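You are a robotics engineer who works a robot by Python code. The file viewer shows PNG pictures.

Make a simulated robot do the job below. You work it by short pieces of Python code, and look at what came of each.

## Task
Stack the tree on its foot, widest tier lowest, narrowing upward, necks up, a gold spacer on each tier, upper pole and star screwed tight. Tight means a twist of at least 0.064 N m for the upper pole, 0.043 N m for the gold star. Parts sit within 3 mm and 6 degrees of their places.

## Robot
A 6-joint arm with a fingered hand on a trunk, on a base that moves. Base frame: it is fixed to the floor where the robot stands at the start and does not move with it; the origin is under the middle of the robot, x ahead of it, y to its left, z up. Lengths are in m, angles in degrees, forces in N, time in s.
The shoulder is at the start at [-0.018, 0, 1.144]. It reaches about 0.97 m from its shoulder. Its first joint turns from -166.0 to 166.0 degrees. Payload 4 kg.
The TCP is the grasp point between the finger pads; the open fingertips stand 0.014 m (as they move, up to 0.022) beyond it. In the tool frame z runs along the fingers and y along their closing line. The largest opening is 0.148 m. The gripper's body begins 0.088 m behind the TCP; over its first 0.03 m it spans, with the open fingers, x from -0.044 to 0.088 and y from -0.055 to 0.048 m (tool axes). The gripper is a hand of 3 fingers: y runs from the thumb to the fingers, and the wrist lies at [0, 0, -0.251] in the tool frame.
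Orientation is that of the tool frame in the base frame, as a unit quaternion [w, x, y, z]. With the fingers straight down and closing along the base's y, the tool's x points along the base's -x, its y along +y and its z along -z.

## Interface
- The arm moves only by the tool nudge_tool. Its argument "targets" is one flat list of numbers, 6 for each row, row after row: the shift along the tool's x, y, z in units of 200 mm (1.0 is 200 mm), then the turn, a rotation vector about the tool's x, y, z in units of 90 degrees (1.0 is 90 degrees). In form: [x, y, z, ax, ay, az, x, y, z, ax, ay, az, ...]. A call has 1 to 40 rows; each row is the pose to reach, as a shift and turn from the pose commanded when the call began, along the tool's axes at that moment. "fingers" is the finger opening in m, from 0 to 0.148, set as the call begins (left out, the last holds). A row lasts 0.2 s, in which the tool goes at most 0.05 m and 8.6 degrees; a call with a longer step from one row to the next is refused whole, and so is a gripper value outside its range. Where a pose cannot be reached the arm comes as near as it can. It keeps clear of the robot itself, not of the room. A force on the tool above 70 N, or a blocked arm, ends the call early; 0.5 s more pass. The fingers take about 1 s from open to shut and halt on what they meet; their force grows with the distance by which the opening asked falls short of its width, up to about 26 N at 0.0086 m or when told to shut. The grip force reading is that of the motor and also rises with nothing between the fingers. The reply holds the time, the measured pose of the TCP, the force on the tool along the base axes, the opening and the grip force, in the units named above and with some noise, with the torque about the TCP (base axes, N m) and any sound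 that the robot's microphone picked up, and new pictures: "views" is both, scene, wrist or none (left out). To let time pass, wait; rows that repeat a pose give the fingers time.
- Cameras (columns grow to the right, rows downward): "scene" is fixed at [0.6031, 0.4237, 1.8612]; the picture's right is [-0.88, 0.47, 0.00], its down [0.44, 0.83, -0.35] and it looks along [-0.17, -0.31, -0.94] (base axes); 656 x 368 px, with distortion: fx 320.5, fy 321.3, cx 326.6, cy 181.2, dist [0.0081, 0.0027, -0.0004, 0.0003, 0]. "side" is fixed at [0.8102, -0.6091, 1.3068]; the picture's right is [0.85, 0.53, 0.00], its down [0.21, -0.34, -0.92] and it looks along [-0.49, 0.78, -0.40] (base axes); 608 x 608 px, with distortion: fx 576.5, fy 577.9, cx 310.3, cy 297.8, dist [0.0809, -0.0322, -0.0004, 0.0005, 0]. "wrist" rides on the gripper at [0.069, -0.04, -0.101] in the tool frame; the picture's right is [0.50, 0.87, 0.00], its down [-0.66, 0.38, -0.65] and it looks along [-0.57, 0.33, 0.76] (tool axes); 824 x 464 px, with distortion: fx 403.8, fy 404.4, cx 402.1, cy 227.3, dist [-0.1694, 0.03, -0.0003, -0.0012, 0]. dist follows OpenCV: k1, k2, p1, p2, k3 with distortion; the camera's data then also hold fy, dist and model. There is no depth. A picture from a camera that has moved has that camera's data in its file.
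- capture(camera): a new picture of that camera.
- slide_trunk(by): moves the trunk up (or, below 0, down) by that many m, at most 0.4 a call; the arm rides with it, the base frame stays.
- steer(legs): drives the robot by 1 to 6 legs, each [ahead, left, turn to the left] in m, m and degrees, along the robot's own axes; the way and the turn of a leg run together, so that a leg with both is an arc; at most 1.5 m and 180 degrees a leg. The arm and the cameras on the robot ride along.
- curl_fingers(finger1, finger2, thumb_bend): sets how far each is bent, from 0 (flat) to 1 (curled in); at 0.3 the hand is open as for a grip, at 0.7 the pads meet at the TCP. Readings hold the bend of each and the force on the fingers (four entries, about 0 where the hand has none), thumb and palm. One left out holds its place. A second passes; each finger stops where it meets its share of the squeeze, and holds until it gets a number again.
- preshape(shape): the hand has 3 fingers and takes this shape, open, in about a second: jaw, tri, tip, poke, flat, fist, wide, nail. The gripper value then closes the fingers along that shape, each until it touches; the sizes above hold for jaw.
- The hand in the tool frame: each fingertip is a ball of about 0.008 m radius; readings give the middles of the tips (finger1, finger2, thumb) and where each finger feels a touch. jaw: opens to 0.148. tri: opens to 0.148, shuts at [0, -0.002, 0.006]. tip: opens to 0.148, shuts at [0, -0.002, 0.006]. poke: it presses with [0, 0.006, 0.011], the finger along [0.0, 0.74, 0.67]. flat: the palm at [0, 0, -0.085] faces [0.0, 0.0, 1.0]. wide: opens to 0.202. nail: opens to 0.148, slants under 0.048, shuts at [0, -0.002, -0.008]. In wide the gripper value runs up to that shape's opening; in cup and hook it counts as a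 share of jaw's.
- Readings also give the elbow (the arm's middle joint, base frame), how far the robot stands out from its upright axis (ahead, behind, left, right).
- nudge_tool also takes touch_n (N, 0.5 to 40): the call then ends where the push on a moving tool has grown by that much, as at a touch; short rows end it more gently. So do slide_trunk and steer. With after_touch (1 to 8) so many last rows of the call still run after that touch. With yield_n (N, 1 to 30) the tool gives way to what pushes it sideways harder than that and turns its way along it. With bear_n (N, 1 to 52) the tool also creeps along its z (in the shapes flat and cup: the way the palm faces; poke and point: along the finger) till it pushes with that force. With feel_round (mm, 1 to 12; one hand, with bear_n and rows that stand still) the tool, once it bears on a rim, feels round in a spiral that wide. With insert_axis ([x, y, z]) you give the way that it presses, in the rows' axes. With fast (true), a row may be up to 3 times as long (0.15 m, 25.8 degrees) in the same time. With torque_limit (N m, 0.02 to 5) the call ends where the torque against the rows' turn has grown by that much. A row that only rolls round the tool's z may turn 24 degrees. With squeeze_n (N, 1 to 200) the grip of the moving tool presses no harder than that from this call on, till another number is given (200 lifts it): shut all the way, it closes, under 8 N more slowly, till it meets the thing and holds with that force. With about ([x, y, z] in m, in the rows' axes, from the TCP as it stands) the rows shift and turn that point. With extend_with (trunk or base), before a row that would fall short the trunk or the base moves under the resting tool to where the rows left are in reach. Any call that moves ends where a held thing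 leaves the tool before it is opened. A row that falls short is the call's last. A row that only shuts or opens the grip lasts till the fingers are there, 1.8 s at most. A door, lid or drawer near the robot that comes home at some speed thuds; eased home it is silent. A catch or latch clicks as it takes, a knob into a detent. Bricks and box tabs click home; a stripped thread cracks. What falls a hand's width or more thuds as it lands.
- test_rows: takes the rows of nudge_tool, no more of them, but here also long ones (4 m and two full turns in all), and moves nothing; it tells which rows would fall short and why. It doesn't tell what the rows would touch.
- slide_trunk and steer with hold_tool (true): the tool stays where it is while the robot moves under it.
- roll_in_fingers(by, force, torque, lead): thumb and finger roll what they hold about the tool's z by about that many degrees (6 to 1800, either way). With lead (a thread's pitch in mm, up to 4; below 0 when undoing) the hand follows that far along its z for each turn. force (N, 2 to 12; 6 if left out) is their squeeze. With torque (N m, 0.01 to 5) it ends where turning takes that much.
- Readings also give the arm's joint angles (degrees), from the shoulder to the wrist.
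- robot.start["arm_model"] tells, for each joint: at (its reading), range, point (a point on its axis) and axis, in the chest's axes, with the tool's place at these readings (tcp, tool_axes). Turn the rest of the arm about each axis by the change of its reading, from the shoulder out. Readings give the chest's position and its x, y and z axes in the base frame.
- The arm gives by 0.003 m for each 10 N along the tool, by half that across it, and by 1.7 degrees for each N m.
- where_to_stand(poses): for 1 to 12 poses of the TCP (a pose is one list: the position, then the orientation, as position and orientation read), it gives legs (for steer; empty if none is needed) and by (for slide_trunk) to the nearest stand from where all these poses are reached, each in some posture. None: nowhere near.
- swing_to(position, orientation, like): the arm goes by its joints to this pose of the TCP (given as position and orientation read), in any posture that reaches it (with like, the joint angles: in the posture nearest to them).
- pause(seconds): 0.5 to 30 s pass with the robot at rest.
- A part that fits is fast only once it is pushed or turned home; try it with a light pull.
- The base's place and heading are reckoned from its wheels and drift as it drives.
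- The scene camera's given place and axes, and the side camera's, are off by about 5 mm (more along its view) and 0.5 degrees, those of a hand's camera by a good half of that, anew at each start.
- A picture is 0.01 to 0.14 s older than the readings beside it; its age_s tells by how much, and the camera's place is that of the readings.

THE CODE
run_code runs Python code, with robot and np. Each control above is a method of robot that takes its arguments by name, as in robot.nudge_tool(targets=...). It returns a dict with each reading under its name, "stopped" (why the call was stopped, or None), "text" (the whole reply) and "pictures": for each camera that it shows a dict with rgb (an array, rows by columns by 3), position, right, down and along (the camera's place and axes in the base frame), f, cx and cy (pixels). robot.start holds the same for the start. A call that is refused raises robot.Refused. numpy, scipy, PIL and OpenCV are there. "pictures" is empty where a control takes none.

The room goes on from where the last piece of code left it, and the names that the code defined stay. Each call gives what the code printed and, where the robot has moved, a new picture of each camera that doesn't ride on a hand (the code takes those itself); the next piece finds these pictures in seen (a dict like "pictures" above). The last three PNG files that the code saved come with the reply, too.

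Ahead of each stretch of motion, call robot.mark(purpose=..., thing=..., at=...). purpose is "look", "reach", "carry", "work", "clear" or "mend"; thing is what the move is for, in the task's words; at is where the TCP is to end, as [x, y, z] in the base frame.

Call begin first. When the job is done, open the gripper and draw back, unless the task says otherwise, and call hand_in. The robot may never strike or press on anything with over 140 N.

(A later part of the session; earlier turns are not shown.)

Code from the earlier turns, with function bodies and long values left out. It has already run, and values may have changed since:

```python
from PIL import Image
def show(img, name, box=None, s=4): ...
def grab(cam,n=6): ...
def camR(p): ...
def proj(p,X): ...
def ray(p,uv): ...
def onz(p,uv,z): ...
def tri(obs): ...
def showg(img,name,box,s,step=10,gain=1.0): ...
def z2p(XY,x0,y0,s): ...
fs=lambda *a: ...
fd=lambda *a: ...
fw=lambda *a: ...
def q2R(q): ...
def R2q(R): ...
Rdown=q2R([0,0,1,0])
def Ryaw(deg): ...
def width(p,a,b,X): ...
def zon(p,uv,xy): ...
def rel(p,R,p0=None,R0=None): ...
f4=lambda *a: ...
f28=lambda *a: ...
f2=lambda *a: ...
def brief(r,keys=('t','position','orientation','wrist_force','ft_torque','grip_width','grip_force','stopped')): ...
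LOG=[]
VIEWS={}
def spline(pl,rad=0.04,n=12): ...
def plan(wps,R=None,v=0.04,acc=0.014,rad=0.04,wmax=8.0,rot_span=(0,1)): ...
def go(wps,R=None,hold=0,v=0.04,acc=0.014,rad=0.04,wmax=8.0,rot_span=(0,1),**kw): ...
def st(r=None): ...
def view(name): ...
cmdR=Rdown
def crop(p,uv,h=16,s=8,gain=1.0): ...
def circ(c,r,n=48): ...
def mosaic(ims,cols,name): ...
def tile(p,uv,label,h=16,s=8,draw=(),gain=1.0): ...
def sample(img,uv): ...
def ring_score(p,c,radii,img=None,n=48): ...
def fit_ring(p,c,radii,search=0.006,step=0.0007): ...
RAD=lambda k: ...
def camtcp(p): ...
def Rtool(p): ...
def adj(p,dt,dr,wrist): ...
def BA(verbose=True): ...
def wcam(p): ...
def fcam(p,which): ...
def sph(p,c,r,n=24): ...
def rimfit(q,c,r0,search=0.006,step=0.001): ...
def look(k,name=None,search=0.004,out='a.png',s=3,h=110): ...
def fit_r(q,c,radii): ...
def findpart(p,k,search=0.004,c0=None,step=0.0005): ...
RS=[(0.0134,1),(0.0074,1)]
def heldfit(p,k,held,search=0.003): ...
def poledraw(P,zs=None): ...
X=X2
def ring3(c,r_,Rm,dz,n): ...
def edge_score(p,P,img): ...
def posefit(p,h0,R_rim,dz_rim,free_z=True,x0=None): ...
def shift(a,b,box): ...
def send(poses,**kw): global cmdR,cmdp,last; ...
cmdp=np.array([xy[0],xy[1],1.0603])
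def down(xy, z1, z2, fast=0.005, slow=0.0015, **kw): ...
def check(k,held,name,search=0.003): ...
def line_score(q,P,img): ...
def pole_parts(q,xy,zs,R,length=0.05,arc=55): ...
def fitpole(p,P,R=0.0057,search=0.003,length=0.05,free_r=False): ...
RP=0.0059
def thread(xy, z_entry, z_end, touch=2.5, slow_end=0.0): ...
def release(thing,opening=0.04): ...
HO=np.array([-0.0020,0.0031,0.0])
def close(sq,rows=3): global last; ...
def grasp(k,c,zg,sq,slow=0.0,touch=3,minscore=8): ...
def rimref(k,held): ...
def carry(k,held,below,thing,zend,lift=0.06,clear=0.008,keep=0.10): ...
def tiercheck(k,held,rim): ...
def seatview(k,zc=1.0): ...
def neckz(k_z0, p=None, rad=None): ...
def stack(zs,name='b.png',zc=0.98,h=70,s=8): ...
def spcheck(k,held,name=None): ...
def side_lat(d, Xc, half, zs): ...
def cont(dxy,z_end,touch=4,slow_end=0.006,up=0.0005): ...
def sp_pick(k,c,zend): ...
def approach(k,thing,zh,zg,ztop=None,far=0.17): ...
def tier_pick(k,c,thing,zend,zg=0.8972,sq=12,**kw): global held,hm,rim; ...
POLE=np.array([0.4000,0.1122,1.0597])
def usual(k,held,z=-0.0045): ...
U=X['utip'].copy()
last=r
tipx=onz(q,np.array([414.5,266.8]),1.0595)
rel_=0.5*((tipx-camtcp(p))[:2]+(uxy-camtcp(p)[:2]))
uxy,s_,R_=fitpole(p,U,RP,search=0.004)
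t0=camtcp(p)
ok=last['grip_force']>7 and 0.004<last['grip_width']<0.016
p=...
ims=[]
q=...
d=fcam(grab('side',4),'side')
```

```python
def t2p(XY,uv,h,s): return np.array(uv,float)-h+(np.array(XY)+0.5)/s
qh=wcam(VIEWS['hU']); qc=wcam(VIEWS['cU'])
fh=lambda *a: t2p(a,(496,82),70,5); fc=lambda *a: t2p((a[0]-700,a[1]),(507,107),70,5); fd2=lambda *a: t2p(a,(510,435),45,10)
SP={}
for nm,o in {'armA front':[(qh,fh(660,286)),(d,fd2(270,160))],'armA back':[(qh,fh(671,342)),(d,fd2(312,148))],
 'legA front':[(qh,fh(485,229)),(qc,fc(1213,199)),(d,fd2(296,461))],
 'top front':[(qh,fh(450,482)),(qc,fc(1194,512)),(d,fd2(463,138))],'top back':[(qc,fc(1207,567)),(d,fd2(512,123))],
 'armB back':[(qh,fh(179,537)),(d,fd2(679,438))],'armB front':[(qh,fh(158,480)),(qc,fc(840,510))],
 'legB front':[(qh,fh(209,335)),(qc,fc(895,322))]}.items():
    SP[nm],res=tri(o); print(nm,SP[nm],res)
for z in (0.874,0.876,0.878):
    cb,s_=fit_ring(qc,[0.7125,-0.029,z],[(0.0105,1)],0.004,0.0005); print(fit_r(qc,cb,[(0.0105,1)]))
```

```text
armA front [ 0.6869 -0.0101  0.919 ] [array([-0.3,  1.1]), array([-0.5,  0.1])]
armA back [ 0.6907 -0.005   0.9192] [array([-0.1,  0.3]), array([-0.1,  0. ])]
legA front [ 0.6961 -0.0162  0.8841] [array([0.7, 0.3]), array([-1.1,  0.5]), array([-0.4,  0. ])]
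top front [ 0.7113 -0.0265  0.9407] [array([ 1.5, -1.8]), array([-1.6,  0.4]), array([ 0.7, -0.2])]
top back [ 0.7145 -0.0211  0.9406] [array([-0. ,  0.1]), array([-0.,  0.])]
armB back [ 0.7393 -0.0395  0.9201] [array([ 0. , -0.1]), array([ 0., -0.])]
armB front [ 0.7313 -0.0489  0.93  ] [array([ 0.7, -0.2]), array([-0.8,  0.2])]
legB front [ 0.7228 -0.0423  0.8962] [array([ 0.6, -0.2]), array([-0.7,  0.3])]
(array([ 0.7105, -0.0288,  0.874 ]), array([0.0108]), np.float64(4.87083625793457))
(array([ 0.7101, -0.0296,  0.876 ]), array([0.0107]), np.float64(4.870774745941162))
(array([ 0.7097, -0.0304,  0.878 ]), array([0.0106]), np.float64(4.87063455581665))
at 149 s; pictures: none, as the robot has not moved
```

```python
X['star']=np.array([0.7127,-0.0243,0.874])
hov=np.array([POLE[0]+0.0015,POLE[1]-0.002,1.219])
r=go([[0.722,-0.074,1.075],[0.50,0.055,1.235],hov],rad=[0.03,0.07],acc=0.007,v=0.035,hold=2); st()
p=view('oU'); q=wcam(p); t=camtcp(p); print(t,(t-cmdp)*1e3)
cS,s_=fit_ring(q,[POLE[0],POLE[1],1.067],RS,0.003,0.0005); print('spacer',cS,s_)
d=fcam(grab('side',4),'side')
ax=np.array([[POLE[0],POLE[1],z] for z in np.arange(1.03,1.29,0.01)])
mosaic([tile(q,proj(q,cS)[0]+[0,10],'w',45,8,[circ(cS,0.0134,24),circ([cS[0],cS[1],1.087],0.0059,24)],1.1),tile(d,proj(d,[POLE[0],POLE[1],1.16])[0],'side',90,4,[ax],1.2)],2,'a.png')
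Image.fromarray(tile(q,(410,232),'U',232,2,[],1.1)).save('b.png')
```

```text
t 153.3 cmd [0.4015 0.1102 1.219 ] pos [0.4012, 0.1102, 1.2191] q [0.0, 0.0, 1.0, 0.0] F [0.3, 0.1, -0.1] T [-0.04, -0.05, 0.02] w 0.0093 gf 14.0 | stop: None
   tips [[0.0093, 0.0049, 0.005], [-0.0085, 0.0044, 0.0049], [-0.0008, -0.0125, 0.0051]] ff [12.6, 11.7, 0.1, 0.0, 13.9, 0.1] J [-24.2, -7.8, 0.0, 106.4, -2.7, 75.5, -65.3]
   > mean force: [0.1, -0.02, -0.46]
   > touch: [[0.006, 0.002, 0.0043], [-0.0047, 0.0007, 0.0052], [-0.0001, -0.0082, 0.0047]]
   > joints allow a turn about the tool's z of: [230.0, -100.0]
[0.4019 0.1103 1.22  ] [0.4418 0.0525 0.9732]
spacer [0.4006 0.1116 1.067 ] 14.300640106201172
at 153 s; pictures: scene, side, a.png, b.png
```

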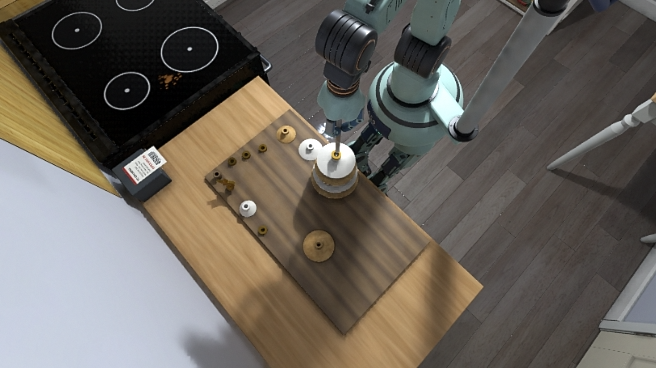

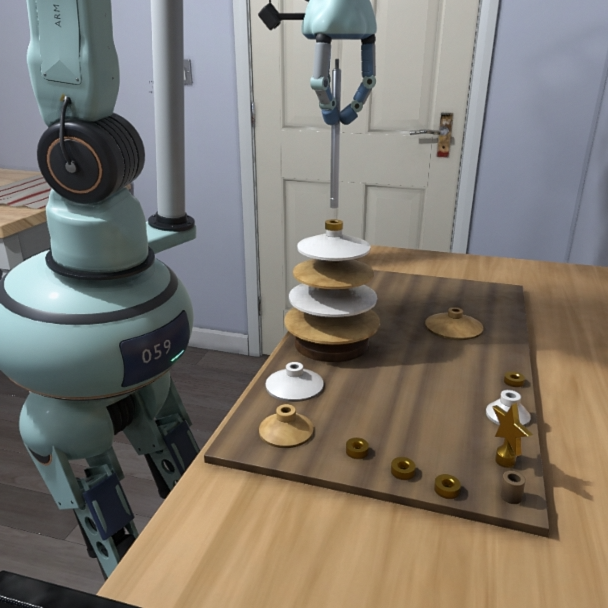

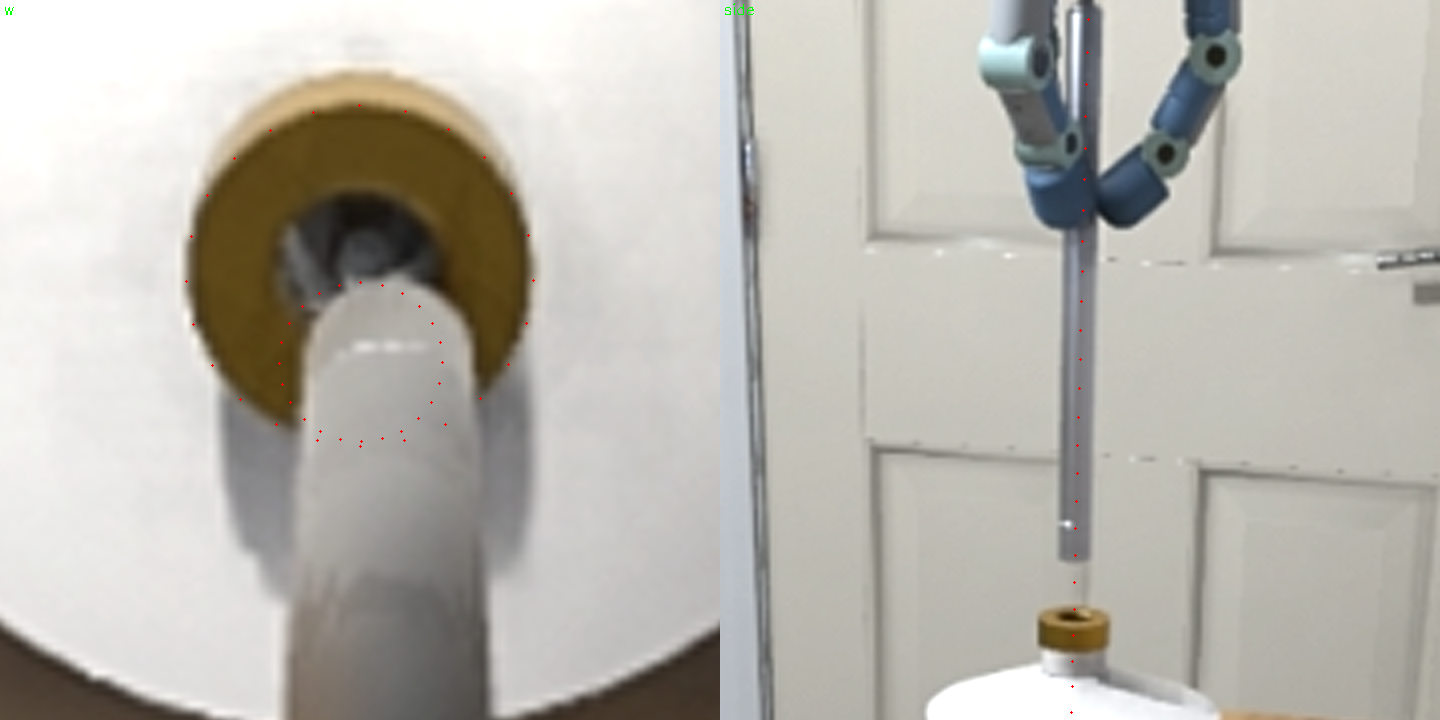

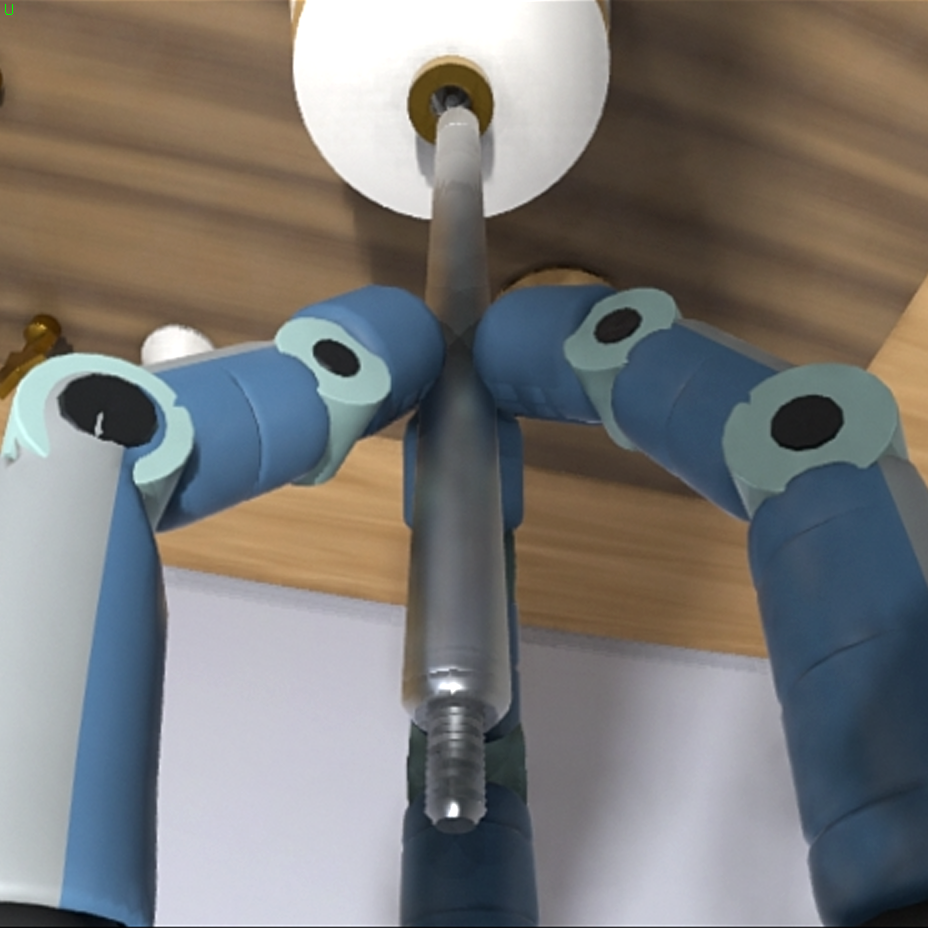

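```python
uv0=proj(q,cS)[0]+[0,10]
stud=onz(q,t2p((368,255),uv0,45,8),1.0597); print('stud',stud,'spacer',cS)
def wrist_lat(q,Xc,zs,half=0.0059):
    img=q['rgb'].astype(np.float32); v=Xc[:2]-q['position'][:2]; v/=np.linalg.norm(v); rgt=np.array([-v[1],v[0],0]); out=[]
    for z in zs:
        res=[]
        for sgn in(-1,1):
            s=sgn*half+np.linspace(-0.0035,0.0035,141); P=np.array([Xc[0],Xc[1],z])+np.outer(s,rgt)
            I=sample(img,proj(q,P)); g=np.linalg.norm(I[8:]-I[:-8],axis=1); w=np.clip(g-0.7*g.max(),0,None); res.append((w@s[4:-4])/w.sum())
        out.append(res)
    return np.array(out)*1e3,rgt
zs=np.array([1.092,1.096,1.11,1.125,1.15,1.17,1.185,1.25,1.258,1.265])
a,rgt=wrist_lat(q,stud,zs); print(rgt); print(np.c_[zs,a.mean(1),np.diff(a).ravel()])
zs=np.array([1.092,1.10,1.11,1.13,1.15,1.17,1.19,1.25,1.26]); a=side_lat(d,POLE,0.0059,zs); print(np.c_[zs,a.mean(1),np.diff(a).ravel()])
a=side_lat(d,POLE,0.0134,[1.06,1.062,1.064]); print('spacer',a.mean(1),np.diff(a).ravel())
a=side_lat(d,POLE,0.0119,[1.051,1.053]); print('neck',a.mean(1),np.diff(a).ravel())
print('near arc', onz(q,t2p((388,278),uv0,45,8),t[2]-0.1317), 'top', onz(q,t2p((455,825),(410,232),232,2),t[2]+0.0631))
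```

```text
stud [0.4004 0.1124 1.0597] spacer [0.4006 0.1116 1.067 ]
[-0.5155  0.8569  0.    ]
[[ 1.092   1.2384 11.9882]
 [ 1.096   1.0882 11.9915]
 [ 1.11    1.0181 12.2182]
 [ 1.125  -0.2169 14.2581]
 [ 1.15    0.444  12.5737]
 [ 1.17    0.2991 12.4295]
 [ 1.185   0.6946 13.4773]
 [ 1.25   -0.3903 12.4465]
 [ 1.258  -0.8729 12.6999]
 [ 1.265  -0.7383 12.1654]]
[[ 1.092  -0.4331 11.6712]
 [ 1.1    -0.0826 10.9489]
 [ 1.11   -0.4476 11.7437]
 [ 1.13   -0.5669 11.6782]
 [ 1.15   -0.6137 11.5379]
 [ 1.17   -0.933  11.3574]
 [ 1.19   -1.008  11.9467]
 [ 1.25    0.7868  8.4633]
 [ 1.26    0.3232  8.926 ]]
spacer [0.0563 0.0618 0.0459] [26.5711 26.6323 26.6976]
neck [0.3636 0.599 ] [23.7886 23.1872]
near arc [0.3939 0.11   1.0883] top [0.4067 0.1149 1.2831]
at 153 s; pictures: none, as the robot has not moved
```

```python
STUD=stud.copy()
r=down(cmdp[:2]+[0.0013,-0.0006],1.200,1.178,slow=0.002,touch_n=2.5); st()
p=view('iU'); q=wcam(p); t=camtcp(p); print(t,'bottom z',t[2]-0.1317)
d=fcam(grab('side',4),'side')
mosaic([tile(q,proj(q,cS)[0]+[0,10],'w',45,8,[circ(cS,0.0134,24)],1.1),tile(d,proj(d,[POLE[0],POLE[1],1.15])[0],'side',90,4,[ax],1.2)],2,'a.png')
```

```text
t 156.6 cmd [0.4028 0.1096 1.1839] pos [0.4023, 0.1116, 1.1832] q [0.0, 0.0, 1.0, 0.0] F [-0.7, 2.0, 0.0] T [0.0, 0.02, -0.02] w 0.0092 gf 14.2 | stop: stopped in row 14: the force on the tool changed by as much as was asked; the commanded pose now lies on the row's line, as far along as the tool got
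   tips [[0.0093, 0.0049, 0.005], [-0.0093, 0.0039, 0.0051], [-0.0008, -0.0125, 0.0051]] ff [13.0, 12.0, 0.0, 0.0, 13.3, 0.0] J [-23.8, -6.5, 0.0, 111.2, -2.7, 69.5, -65.4]
   > touch: [[0.0049, 0.0017, 0.0042], [-0.0049, 0.0008, 0.0048], [-0.0003, -0.0082, 0.0047]]
   > joints allow a turn about the tool's z of: [230.0, -100.0]
   > stopped in row 14: the force on the tool changed by as much as was asked; the commanded pose now lies on the row's line, as far along as the tool got
[0.403  0.1107 1.1839] bottom z 1.0522233084423727
at 157 s; pictures: scene, side, a.png
```

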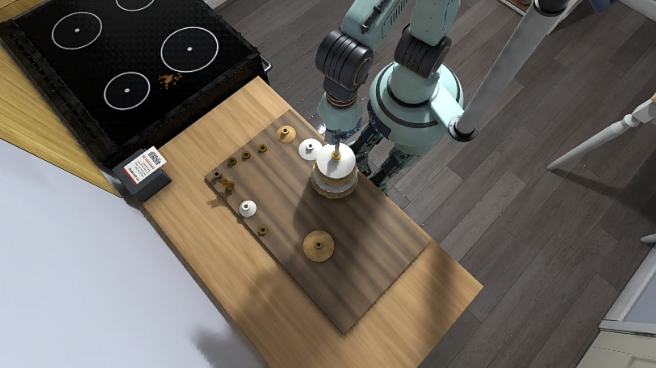

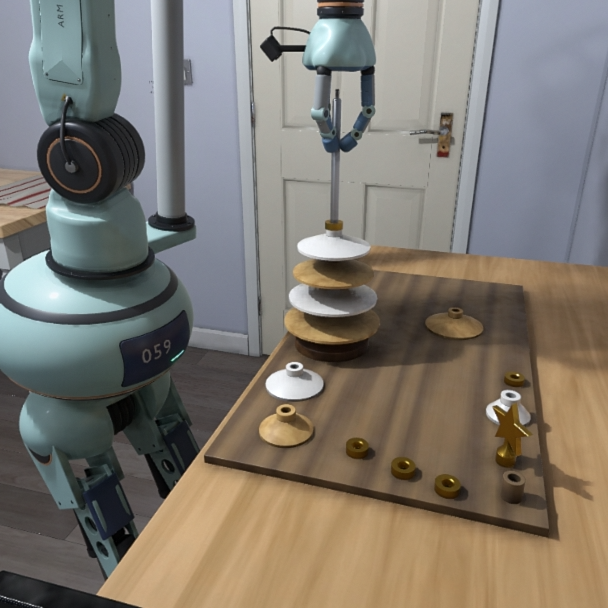

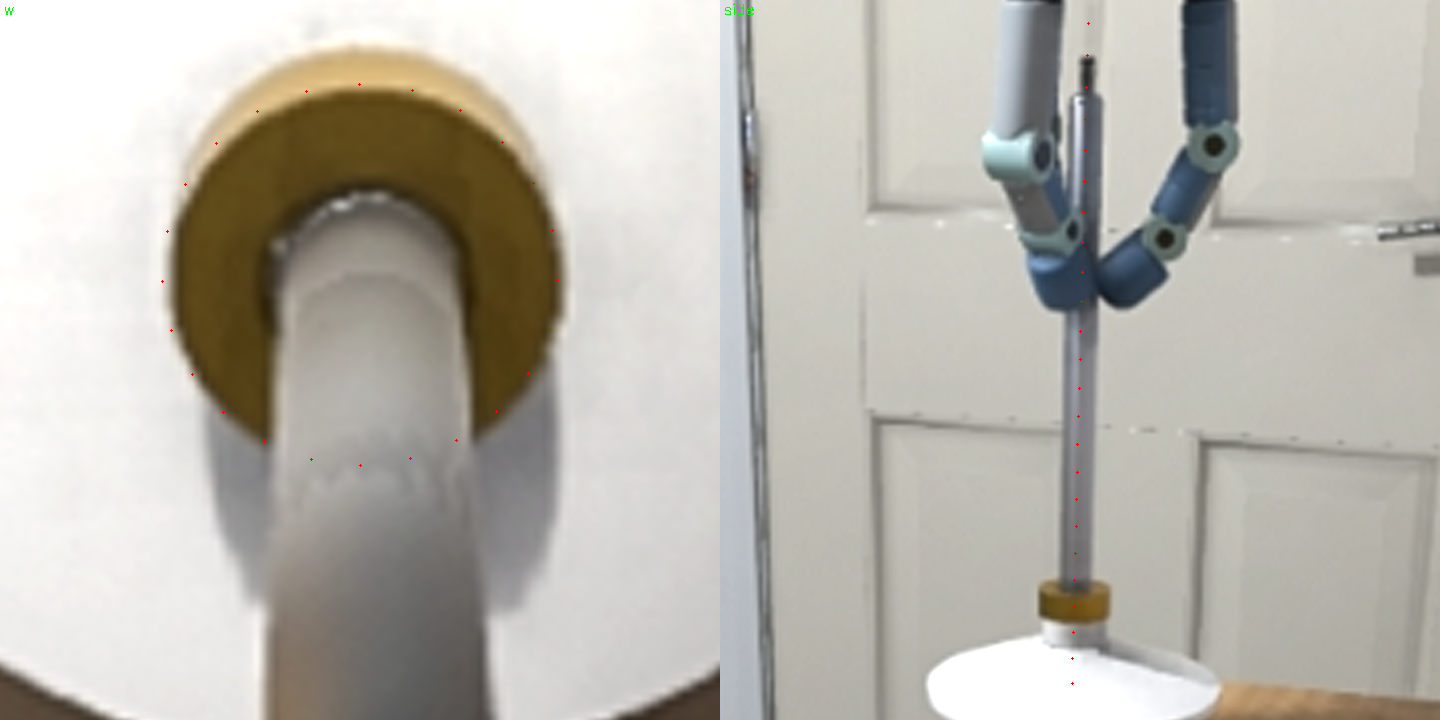

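```python
def tipz(d,z0):
    # height of the stud's tip on the tree's axis, from the side picture
    img=d['rgb'].astype(np.float32); zs=np.linspace(z0-0.006,z0+0.008,141); best=None
    rgt=camR(d)[0]
    prof=np.mean([sample(img,proj(d,np.c_[np.full(141,POLE[0]),np.full(141,POLE[1]),zs]+rgt*s_)).mean(-1) for s_ in(-0.001,0,0.001)],0)
    g=prof[10:]-prof[:-10]; w=np.clip(g-0.6*g.max(),0,None); return (w@zs[5:-5])/w.sum()
print('tip before',tipz(d,1.247))
Sref=grab('scene',6); Dref=d
robot.mark(purpose='work',thing='upper pole',at=[float(cmdp[0]),float(cmdp[1]),float(cmdp[2]-0.004)])
r=robot.roll_in_fingers(by=360,force=8,torque=0.09,lead=1.0); last=r; print(r['text'])
p=view('r1U'); q=wcam(p); print(camtcp(p),np.degrees((Rdown.inv()*Rtool(p)).as_rotvec()))
d=fcam(grab('side',4),'side'); print('tip',tipz(d,1.246))
mosaic([tile(q,(410,200),'w',180,2,[],1.1),tile(d,proj(d,[POLE[0],POLE[1],1.15])[0],'side',90,4,[ax],1.2)],2,'a.png')
```

```text
tip before 1.2496509648720509
t: 175.0
position: [0.4013, 0.1087, 1.1816]
orientation: [-0.001, 1.0, 0.0, 0.003]
wrist_force: [0.0, 0.0, 0.1]
mean force: [-0.14, -0.07, -0.71]
ft_torque: [0.02, 0.03, 0.0]
grip_width: 0.0164
grip_force: 0.0
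shape: tip
bend: [0.66, 0.66, 0.66]
finger forces: [0.1, 0.1, 0.0, 0.0, 0.0, 0.1]
fingertips: [[0.0147, 0.0081, 0.005], [-0.0139, 0.0083, 0.0048], [0.0007, -0.0159, 0.0055]]
joint angles: [-23.6, -6.9, 0.0, 111.7, -2.7, 69.0, 114.5]
elbow: [0.0939, -0.0298, 1.5201]
trunk travel left (down, up): [-0.292, 0.025]
robot x, y, heading: [0.0779, -0.0277, -0.3]
stands out: [0.42, 0.263, 0.347, 0.26]
chest position: [0.0285, -0.0264, 1.1478]
chest axes: [[0.9938, -0.0003, -0.1109], [0.0003, 1.0, 0.0], [0.1109, 0.0, 0.9938]]
stops so far: 1
fingers rolled: 360.0
strokes: 3
[0.4014 0.1108 1.1828] [ -0.3903   0.216  179.9045]
tip 1.248485123548237
at 175 s; pictures: scene, side, a.png
```

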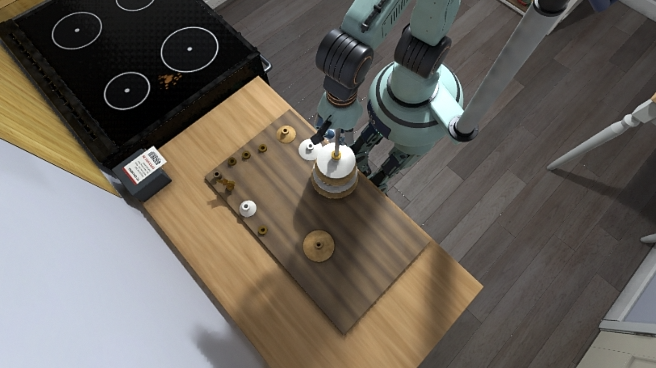

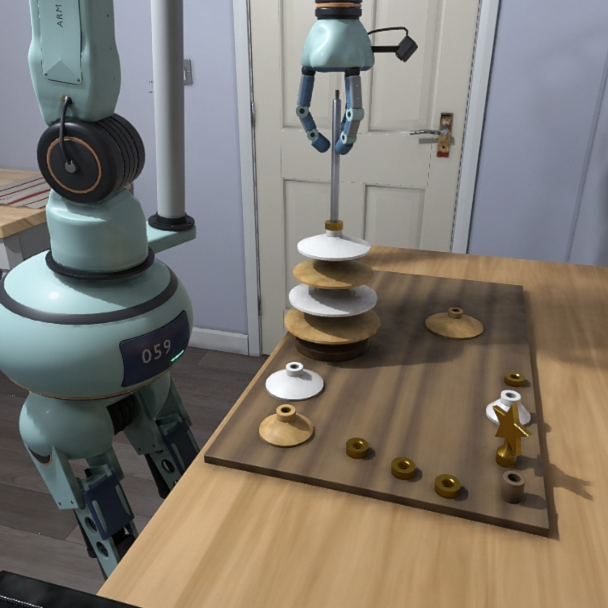

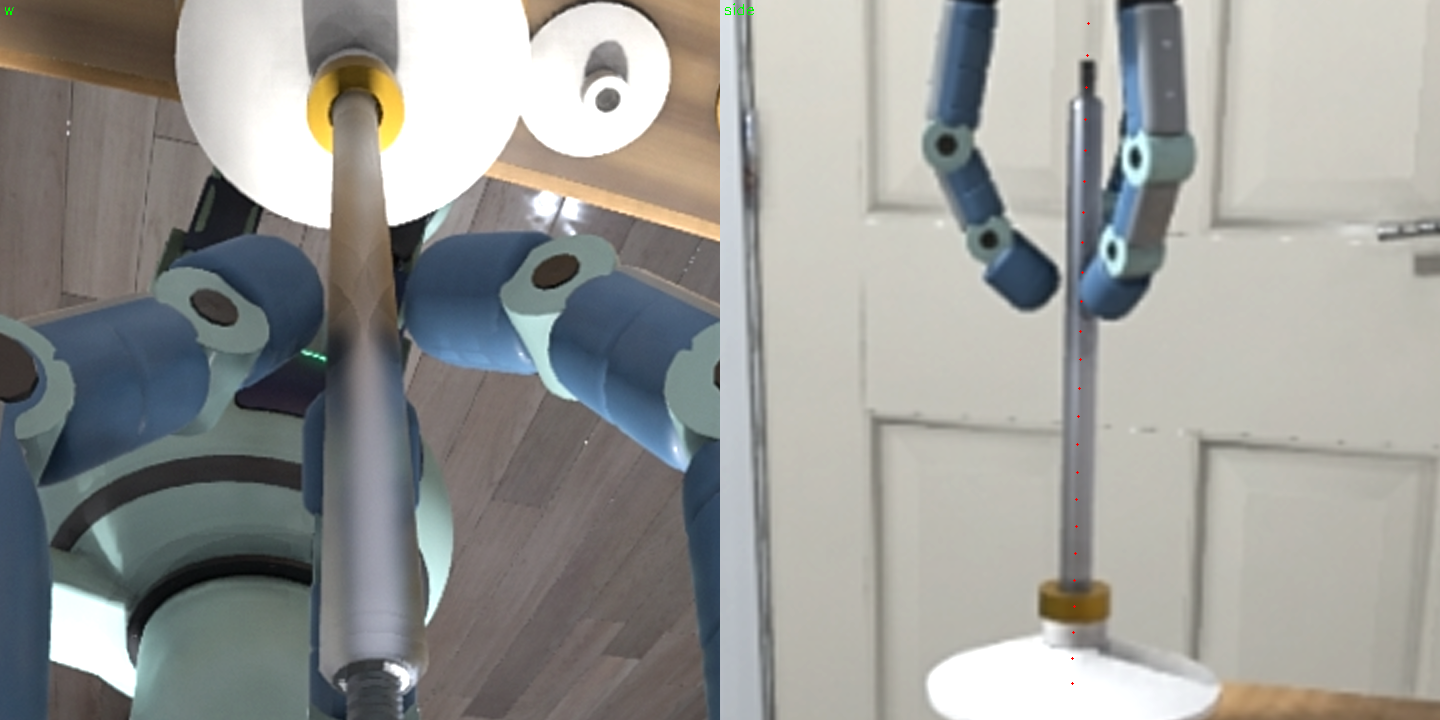

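```python
r=robot.roll_in_fingers(by=1440,force=9,torque=0.10,lead=1.1); last=r; print(r['text'])
p=view('r2U'); q=wcam(p); print(camtcp(p),np.degrees((Rdown.inv()*Rtool(p)).as_rotvec()))
d=fcam(grab('side',4),'side'); print('tip',tipz(d,1.244))
mosaic([tile(q,(410,200),'w',180,2,[],1.1),tile(d,proj(d,[POLE[0],POLE[1],1.15])[0],'side',90,4,[ax],1.2)],2,'a.png')
uv=proj(d,[POLE[0],POLE[1],0.96])[0]
mosaic([tile(Dref,uv,'before',70,5,[],1.3),tile(d,uv,'now',70,5,[],1.3)],2,'b.png')
```

```text
t: 238.4
position: [0.4008, 0.1088, 1.1764]
orientation: [0.002, 0.964, -0.266, 0.003]
wrist_force: [0.4, 0.3, 0.4]
mean force: [0.15, -0.37, 0.33]
ft_torque: [-0.01, -0.01, -0.02]
grip_width: 0.014
grip_force: 0.1
shape: tip
bend: [0.68, 0.68, 0.66]
finger forces: [0.7, 0.9, 0.0, 0.0, 0.6, 0.1]
fingertips: [[0.0117, 0.0055, 0.0046], [-0.011, 0.0077, 0.0042], [0.0, -0.0142, 0.0052]]
touch: [[0.0051, 0.003, 0.0049], [-0.0049, 0.0041, 0.0053], [-0.0001, -0.0059, 0.0049]]
joint angles: [-23.9, -6.5, 0.0, 112.2, -3.3, 68.4, 145.9]
elbow: [0.0977, -0.0306, 1.5187]
trunk travel left (down, up): [-0.292, 0.025]
robot x, y, heading: [0.0779, -0.0277, -0.3]
stands out: [0.434, 0.263, 0.347, 0.26]
chest position: [0.0285, -0.0264, 1.1478]
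chest axes: [[0.9938, -0.0003, -0.1109], [0.0003, 1.0, 0.0], [0.1109, 0.0, 0.9938]]
stops so far: 1
fingers rolled: 1110.0
strokes: 7
[0.4006 0.1117 1.1774] [   0.4163    0.593  -149.1179]
tip 1.2476382370251313
at 238 s; pictures: scene, side, a.png, b.png
```

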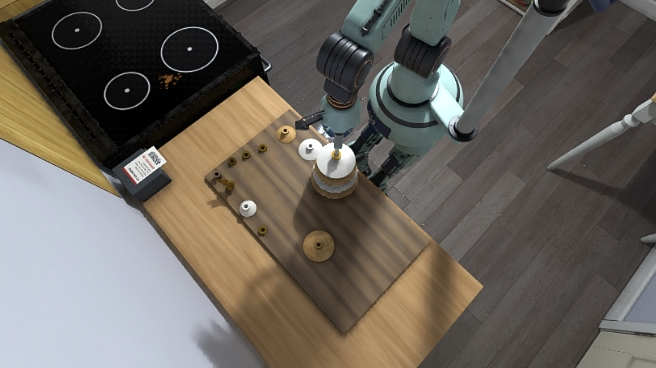

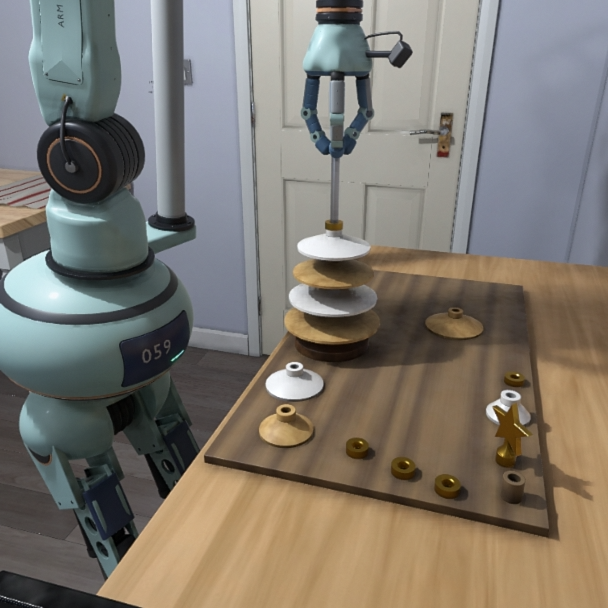

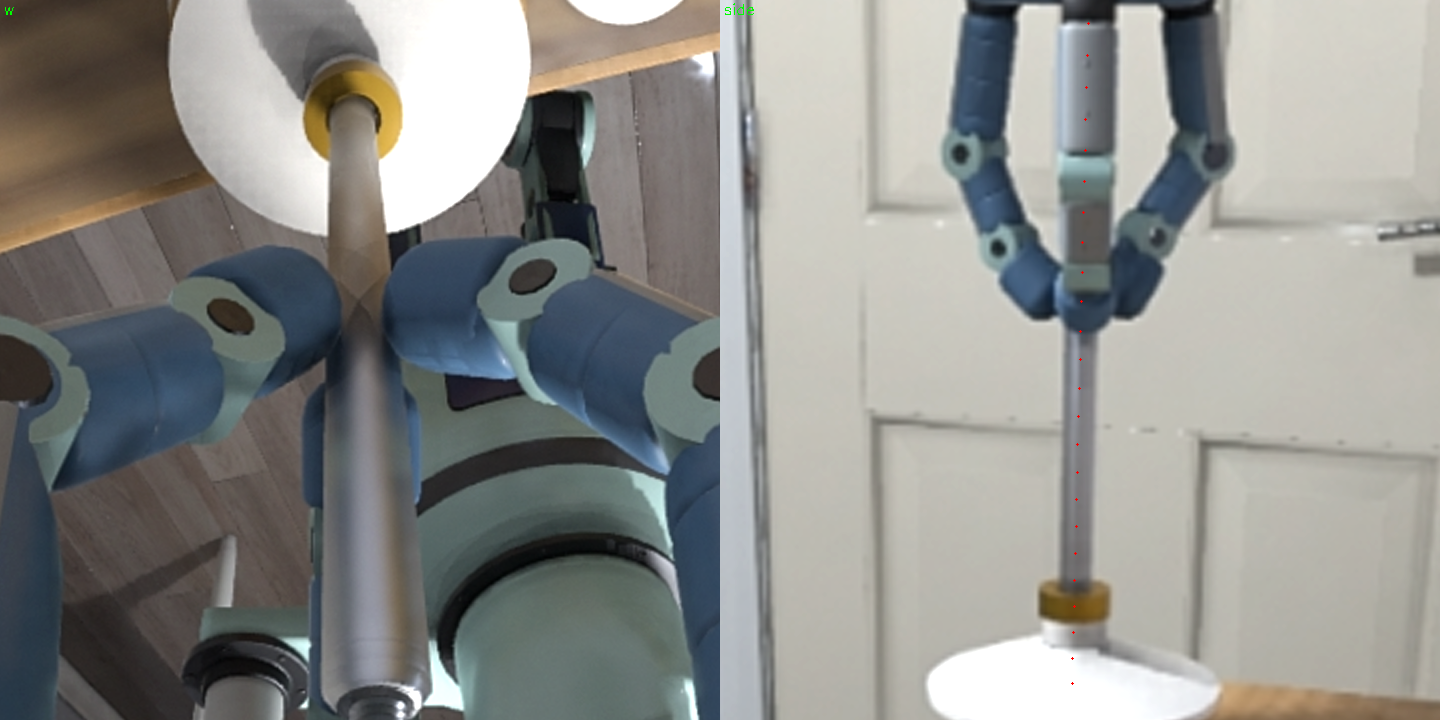

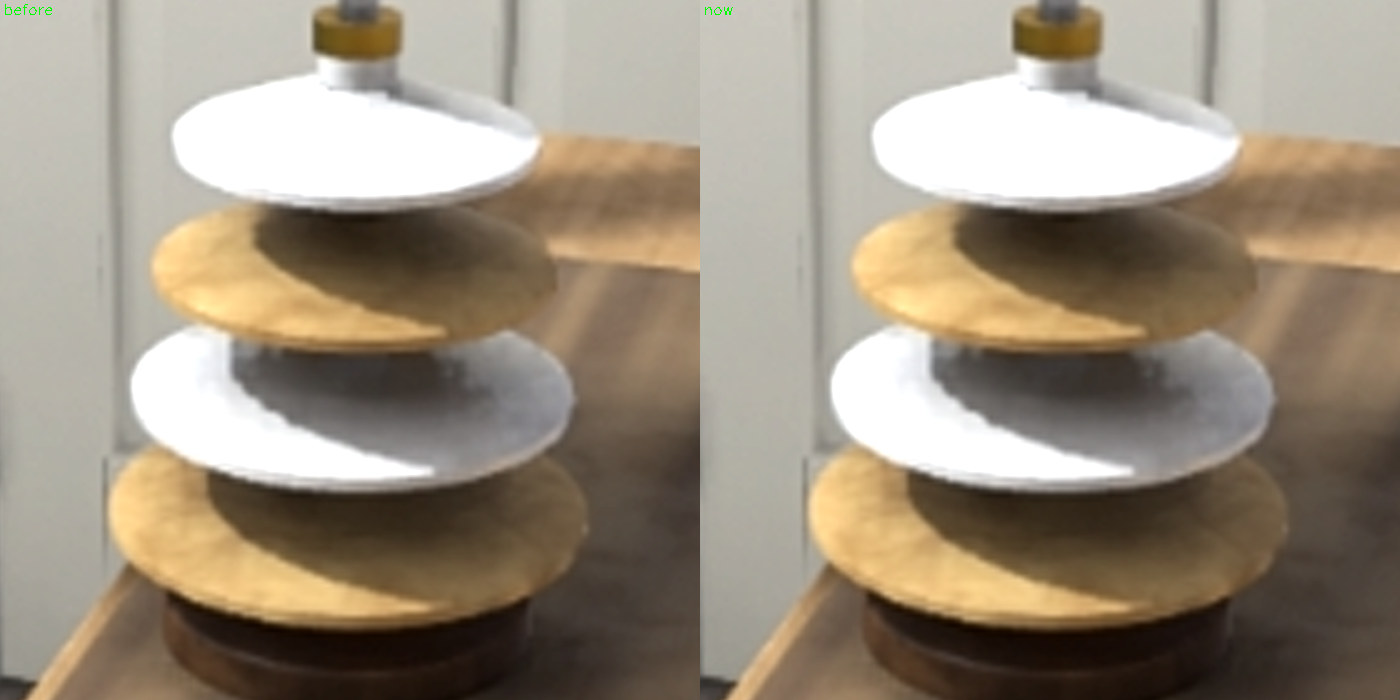

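```python
print({k_:v_ for k_,v_ in r.items() if k_ in('stopped','fingers rolled','strokes')})
ims=[]
for n_ in ['iU','r1U','r2U']:
    p=VIEWS[n_]; q=wcam(p); t=camtcp(p)
    cS_,s_=fit_ring(q,[POLE[0],POLE[1],1.067],RS[:1],0.008,0.0007); print(n_,t,cS_,s_)
    uv=proj(q,[cS_[0],cS_[1],1.232])[0]
    ims.append(tile(q,uv+[0,10],n_,45,5,[circ([cS_[0],cS_[1],z_],0.0059,30) for z_ in(1.231,1.236)],1.2))
mosaic(ims,3,'a.png')
```

```text
{'stopped': None, 'fingers rolled': 1110.0, 'strokes': 7}
iU [0.403  0.1107 1.1839] [0.4007 0.1122 1.067 ] 10.380658149719238
r1U [0.4014 0.1108 1.1828] [0.4031 0.1071 1.067 ] 7.504455089569092
r2U [0.4006 0.1117 1.1774] [0.3999 0.1073 1.067 ] 8.214642524719238
at 238 s; pictures: a.png
```

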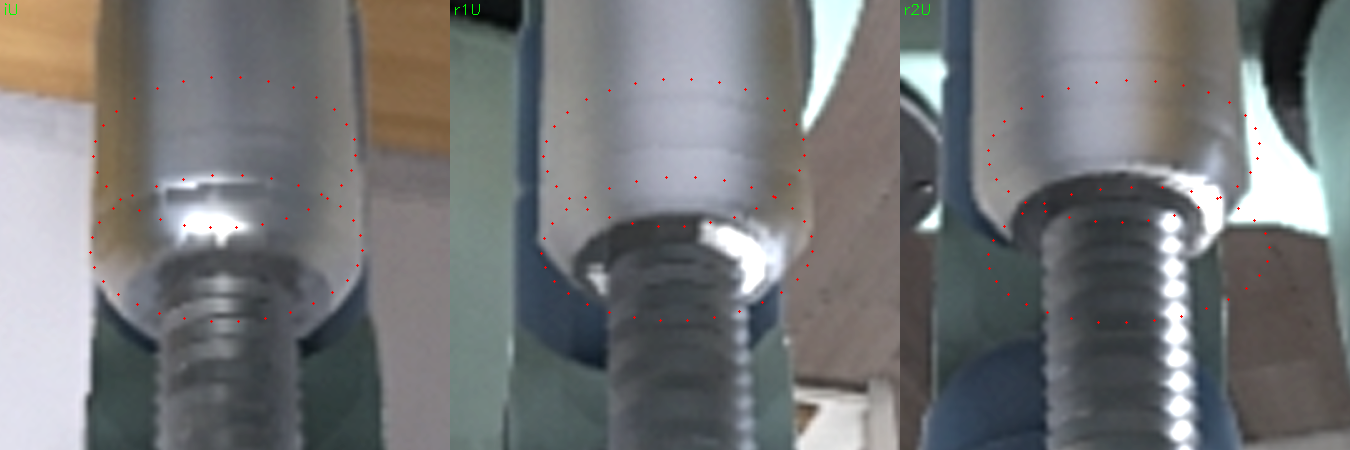

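```python
def twist(deg,step,dz=0.0,hold=0,**kw):
    global last
    n=int(np.ceil(abs(deg)/step)); rows=[]
    for i in list(range(1,n+1))+[n]*hold: rows+=[0,0,dz*i/n/0.2,0,0,deg*i/n/90]
    r=robot.nudge_tool(targets=[float(x) for x in rows],**kw); last=r; return r
def tq(n=4):
    global last
    T=[]
    for i in range(n):
        r=robot.pause(seconds=0.5); last=r; T.append(r['ft_torque'][2])
    return np.mean(T),T
robot.mark(purpose='work',thing='upper pole',at=[0.401,0.110,1.177])
r=twist(-261,22,fingers=0.021); st()
p=view('r3U'); print(camtcp(p),np.degrees((Rdown.inv()*Rtool(p)).as_rotvec()))
d=fcam(grab('side',4),'side'); print('tip',tipz(d,1.244))
mosaic([tile(wcam(p),(410,200),'w',180,2,[],1.1),tile(d,proj(d,[POLE[0],POLE[1],1.15])[0],'side',90,4,[ax],1.2)],2,'a.png')
```

```text
t 241.3 cmd [0.4028 0.1096 1.1839] pos [0.4013, 0.1078, 1.1767] q [0.0, -0.424, 0.906, -0.004] F [0.1, 0.4, -0.3] T [0.0, 0.01, -0.02] w 0.021 gf 0.0 | stop: None
   tips [[0.0155, 0.0089, 0.0057], [-0.0147, 0.0083, 0.0058], [-0.0004, -0.0183, 0.0059]] ff [0.1, 0.0, 0.1, 0.1, 0.0, 0.0] J [-24.0, -6.5, 0.0, 112.1, -3.3, 68.6, -115.1]
   > joints allow a turn about the tool's z of: [280.0, -50.0]
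[0.4018 0.1082 1.1774] [  0.5652   0.1477 -50.1389]
tip 1.2460586188358338
at 241 s; pictures: scene, side, a.png
```

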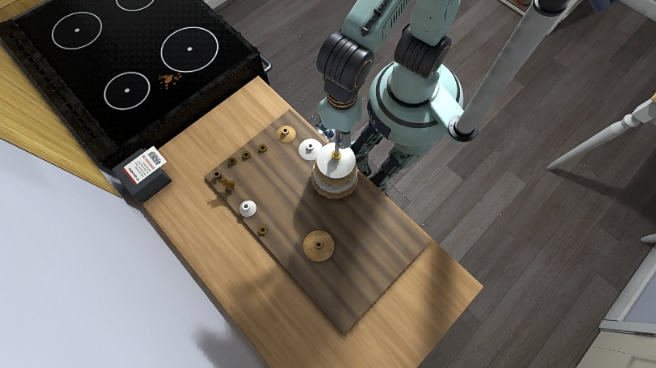

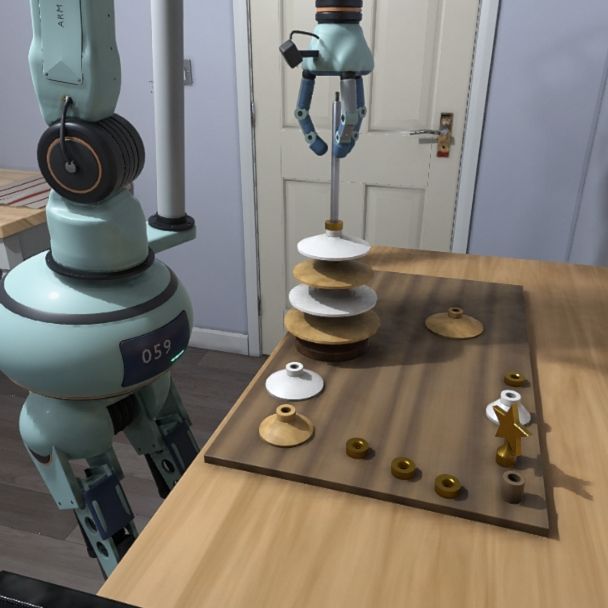

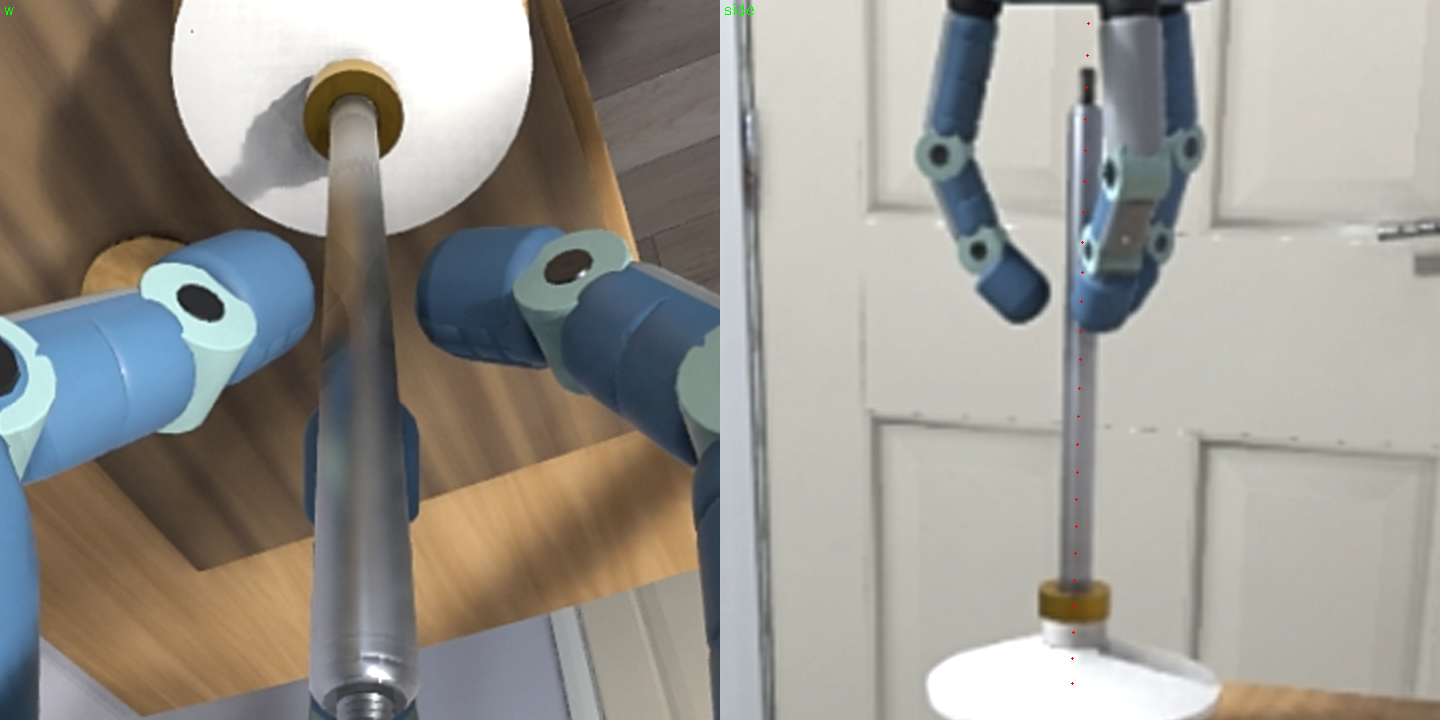

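```python
r=twist(0.001,1,hold=3,fingers=0.0,squeeze_n=10); st()
r=twist(240,10,dz=0.0005,torque_limit=0.10); st()
p=view('r4U'); print(camtcp(p),np.degrees((Rdown.inv()*Rtool(p)).as_rotvec()))
d=fcam(grab('side',4),'side'); print('tip',tipz(d,1.244))
mosaic([tile(Dref,uv,'before',70,5,[],1.3) if False else tile(wcam(p),(410,200),'w',180,2,[],1.1),tile(d,proj(d,[POLE[0],POLE[1],1.15])[0],'side',90,4,[ax],1.2)],2,'a.png')
```

```text
t 243.0 cmd [0.4028 0.1096 1.1839] pos [0.4017, 0.1078, 1.1763] q [-0.001, -0.422, 0.907, -0.004] F [0.3, -0.9, -0.6] T [-0.02, -0.03, -0.02] w 0.0087 gf 7.3 | stop: None
   tips [[0.0098, 0.0064, 0.0061], [-0.0093, 0.0057, 0.0058], [0.0005, -0.0121, 0.0057]] ff [5.4, 6.1, 0.1, 0.1, 6.7, 0.1] J [-24.0, -6.5, 0.0, 112.2, -3.3, 68.6, -114.8]
   > mean force: [0.57, -0.2, 0.24]
   > touch: [[0.0054, 0.0028, 0.0051], [-0.0064, 0.003, 0.0066], [0.0005, -0.0055, 0.0059]]
   > joints allow a turn about the tool's z of: [280.0, -50.0]
t 248.3 cmd [0.4028 0.1096 1.1839] pos [0.4027, 0.1079, 1.1764] q [0.002, 0.996, -0.086, 0.003] F [-0.2, 0.9, 0.4] T [0.0, -0.01, 0.04] w 0.0078 gf 8.8 | stop: None
   tips [[0.0116, 0.0042, 0.0068], [-0.0093, 0.0071, 0.0051], [0.0005, -0.0121, 0.0057]] ff [6.2, 6.5, 0.0, 0.0, 6.9, 0.0] J [-23.7, -6.6, 0.0, 112.4, -3.0, 68.2, 124.6]
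   > touch: [[0.0061, 0.0019, 0.0062], [-0.0046, 0.0042, 0.005], [0.0005, -0.0062, 0.0068]]
   > joints allow a turn about the tool's z of: [40.0, -290.0]
[0.4005 0.1115 1.1767] [   0.3513    0.2577 -170.0476]
tip 1.2455729618868332
at 248 s; pictures: scene, side, a.png
```

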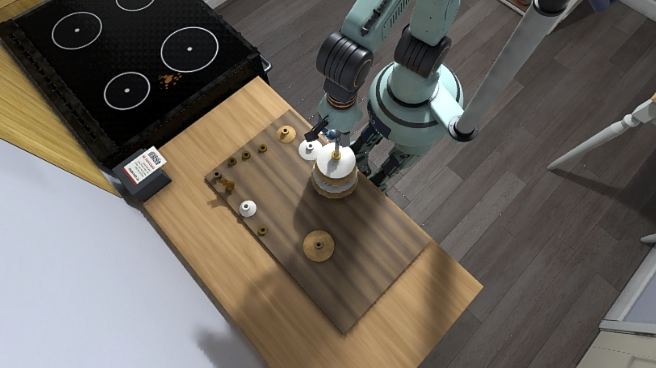

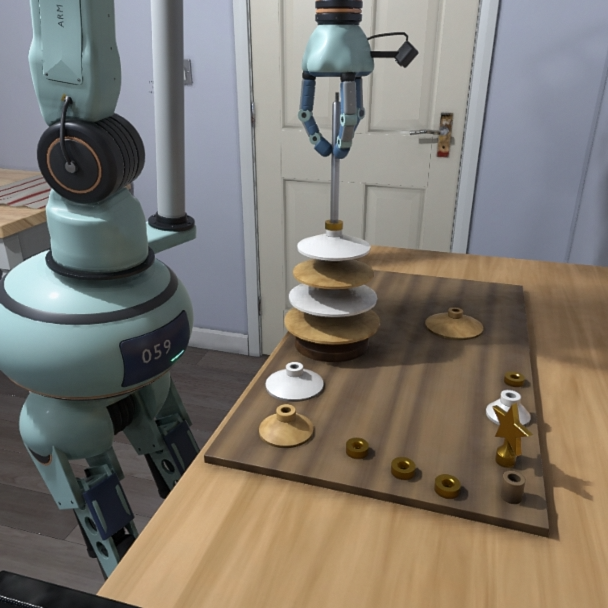

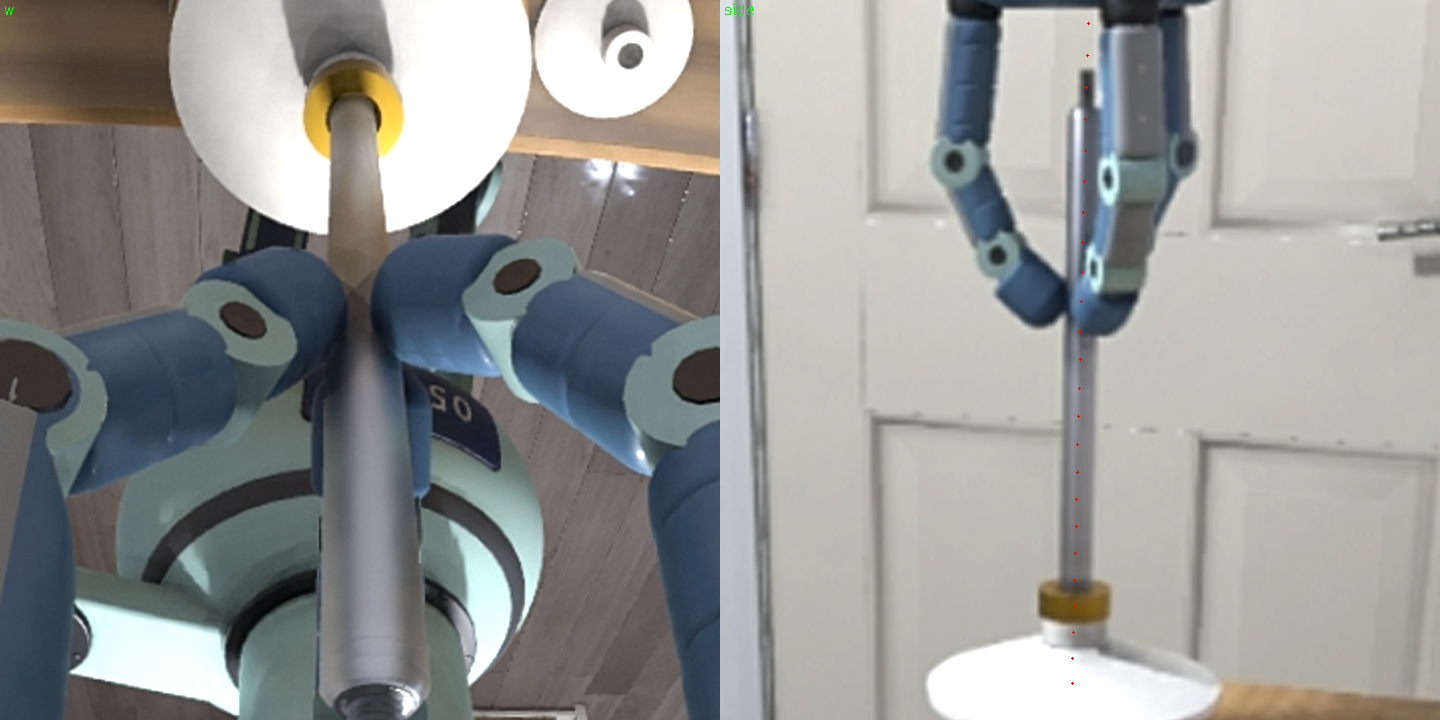

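```python
Tz=np.array([l[1]['ft_torque'][2] for l in LOG[5:]]); print('baseline',Tz.mean(),Tz.std(),len(Tz))
print(tq(4)); st()
```

```text
baseline 0.00125 0.019092116922212386 56
(np.float64(0.07), [0.07, 0.06, 0.07, 0.08])
t 250.3 cmd [0.4028 0.1096 1.1839] pos [0.4029, 0.1081, 1.1762] q [0.001, 0.996, -0.085, 0.003] F [0.1, 0.4, 0.6] T [0.02, -0.02, 0.08] w 0.0083 gf 9.9 | stop: None
   tips [[0.0102, 0.0052, 0.0044], [-0.0101, 0.0044, 0.0048], [0.0008, -0.0109, 0.0059]] ff [8.3, 9.1, 0.0, 0.1, 9.3, 0.0] J [-23.7, -6.5, 0.0, 112.4, -3.0, 68.2, 124.4]
   > mean force: [0.63, 0.34, -0.18]
   > touch: [[0.0047, 0.0015, 0.0049], [-0.0053, 0.0034, 0.0053], [0.0007, -0.0064, 0.0061]]
at 250 s; pictures: scene, side
```

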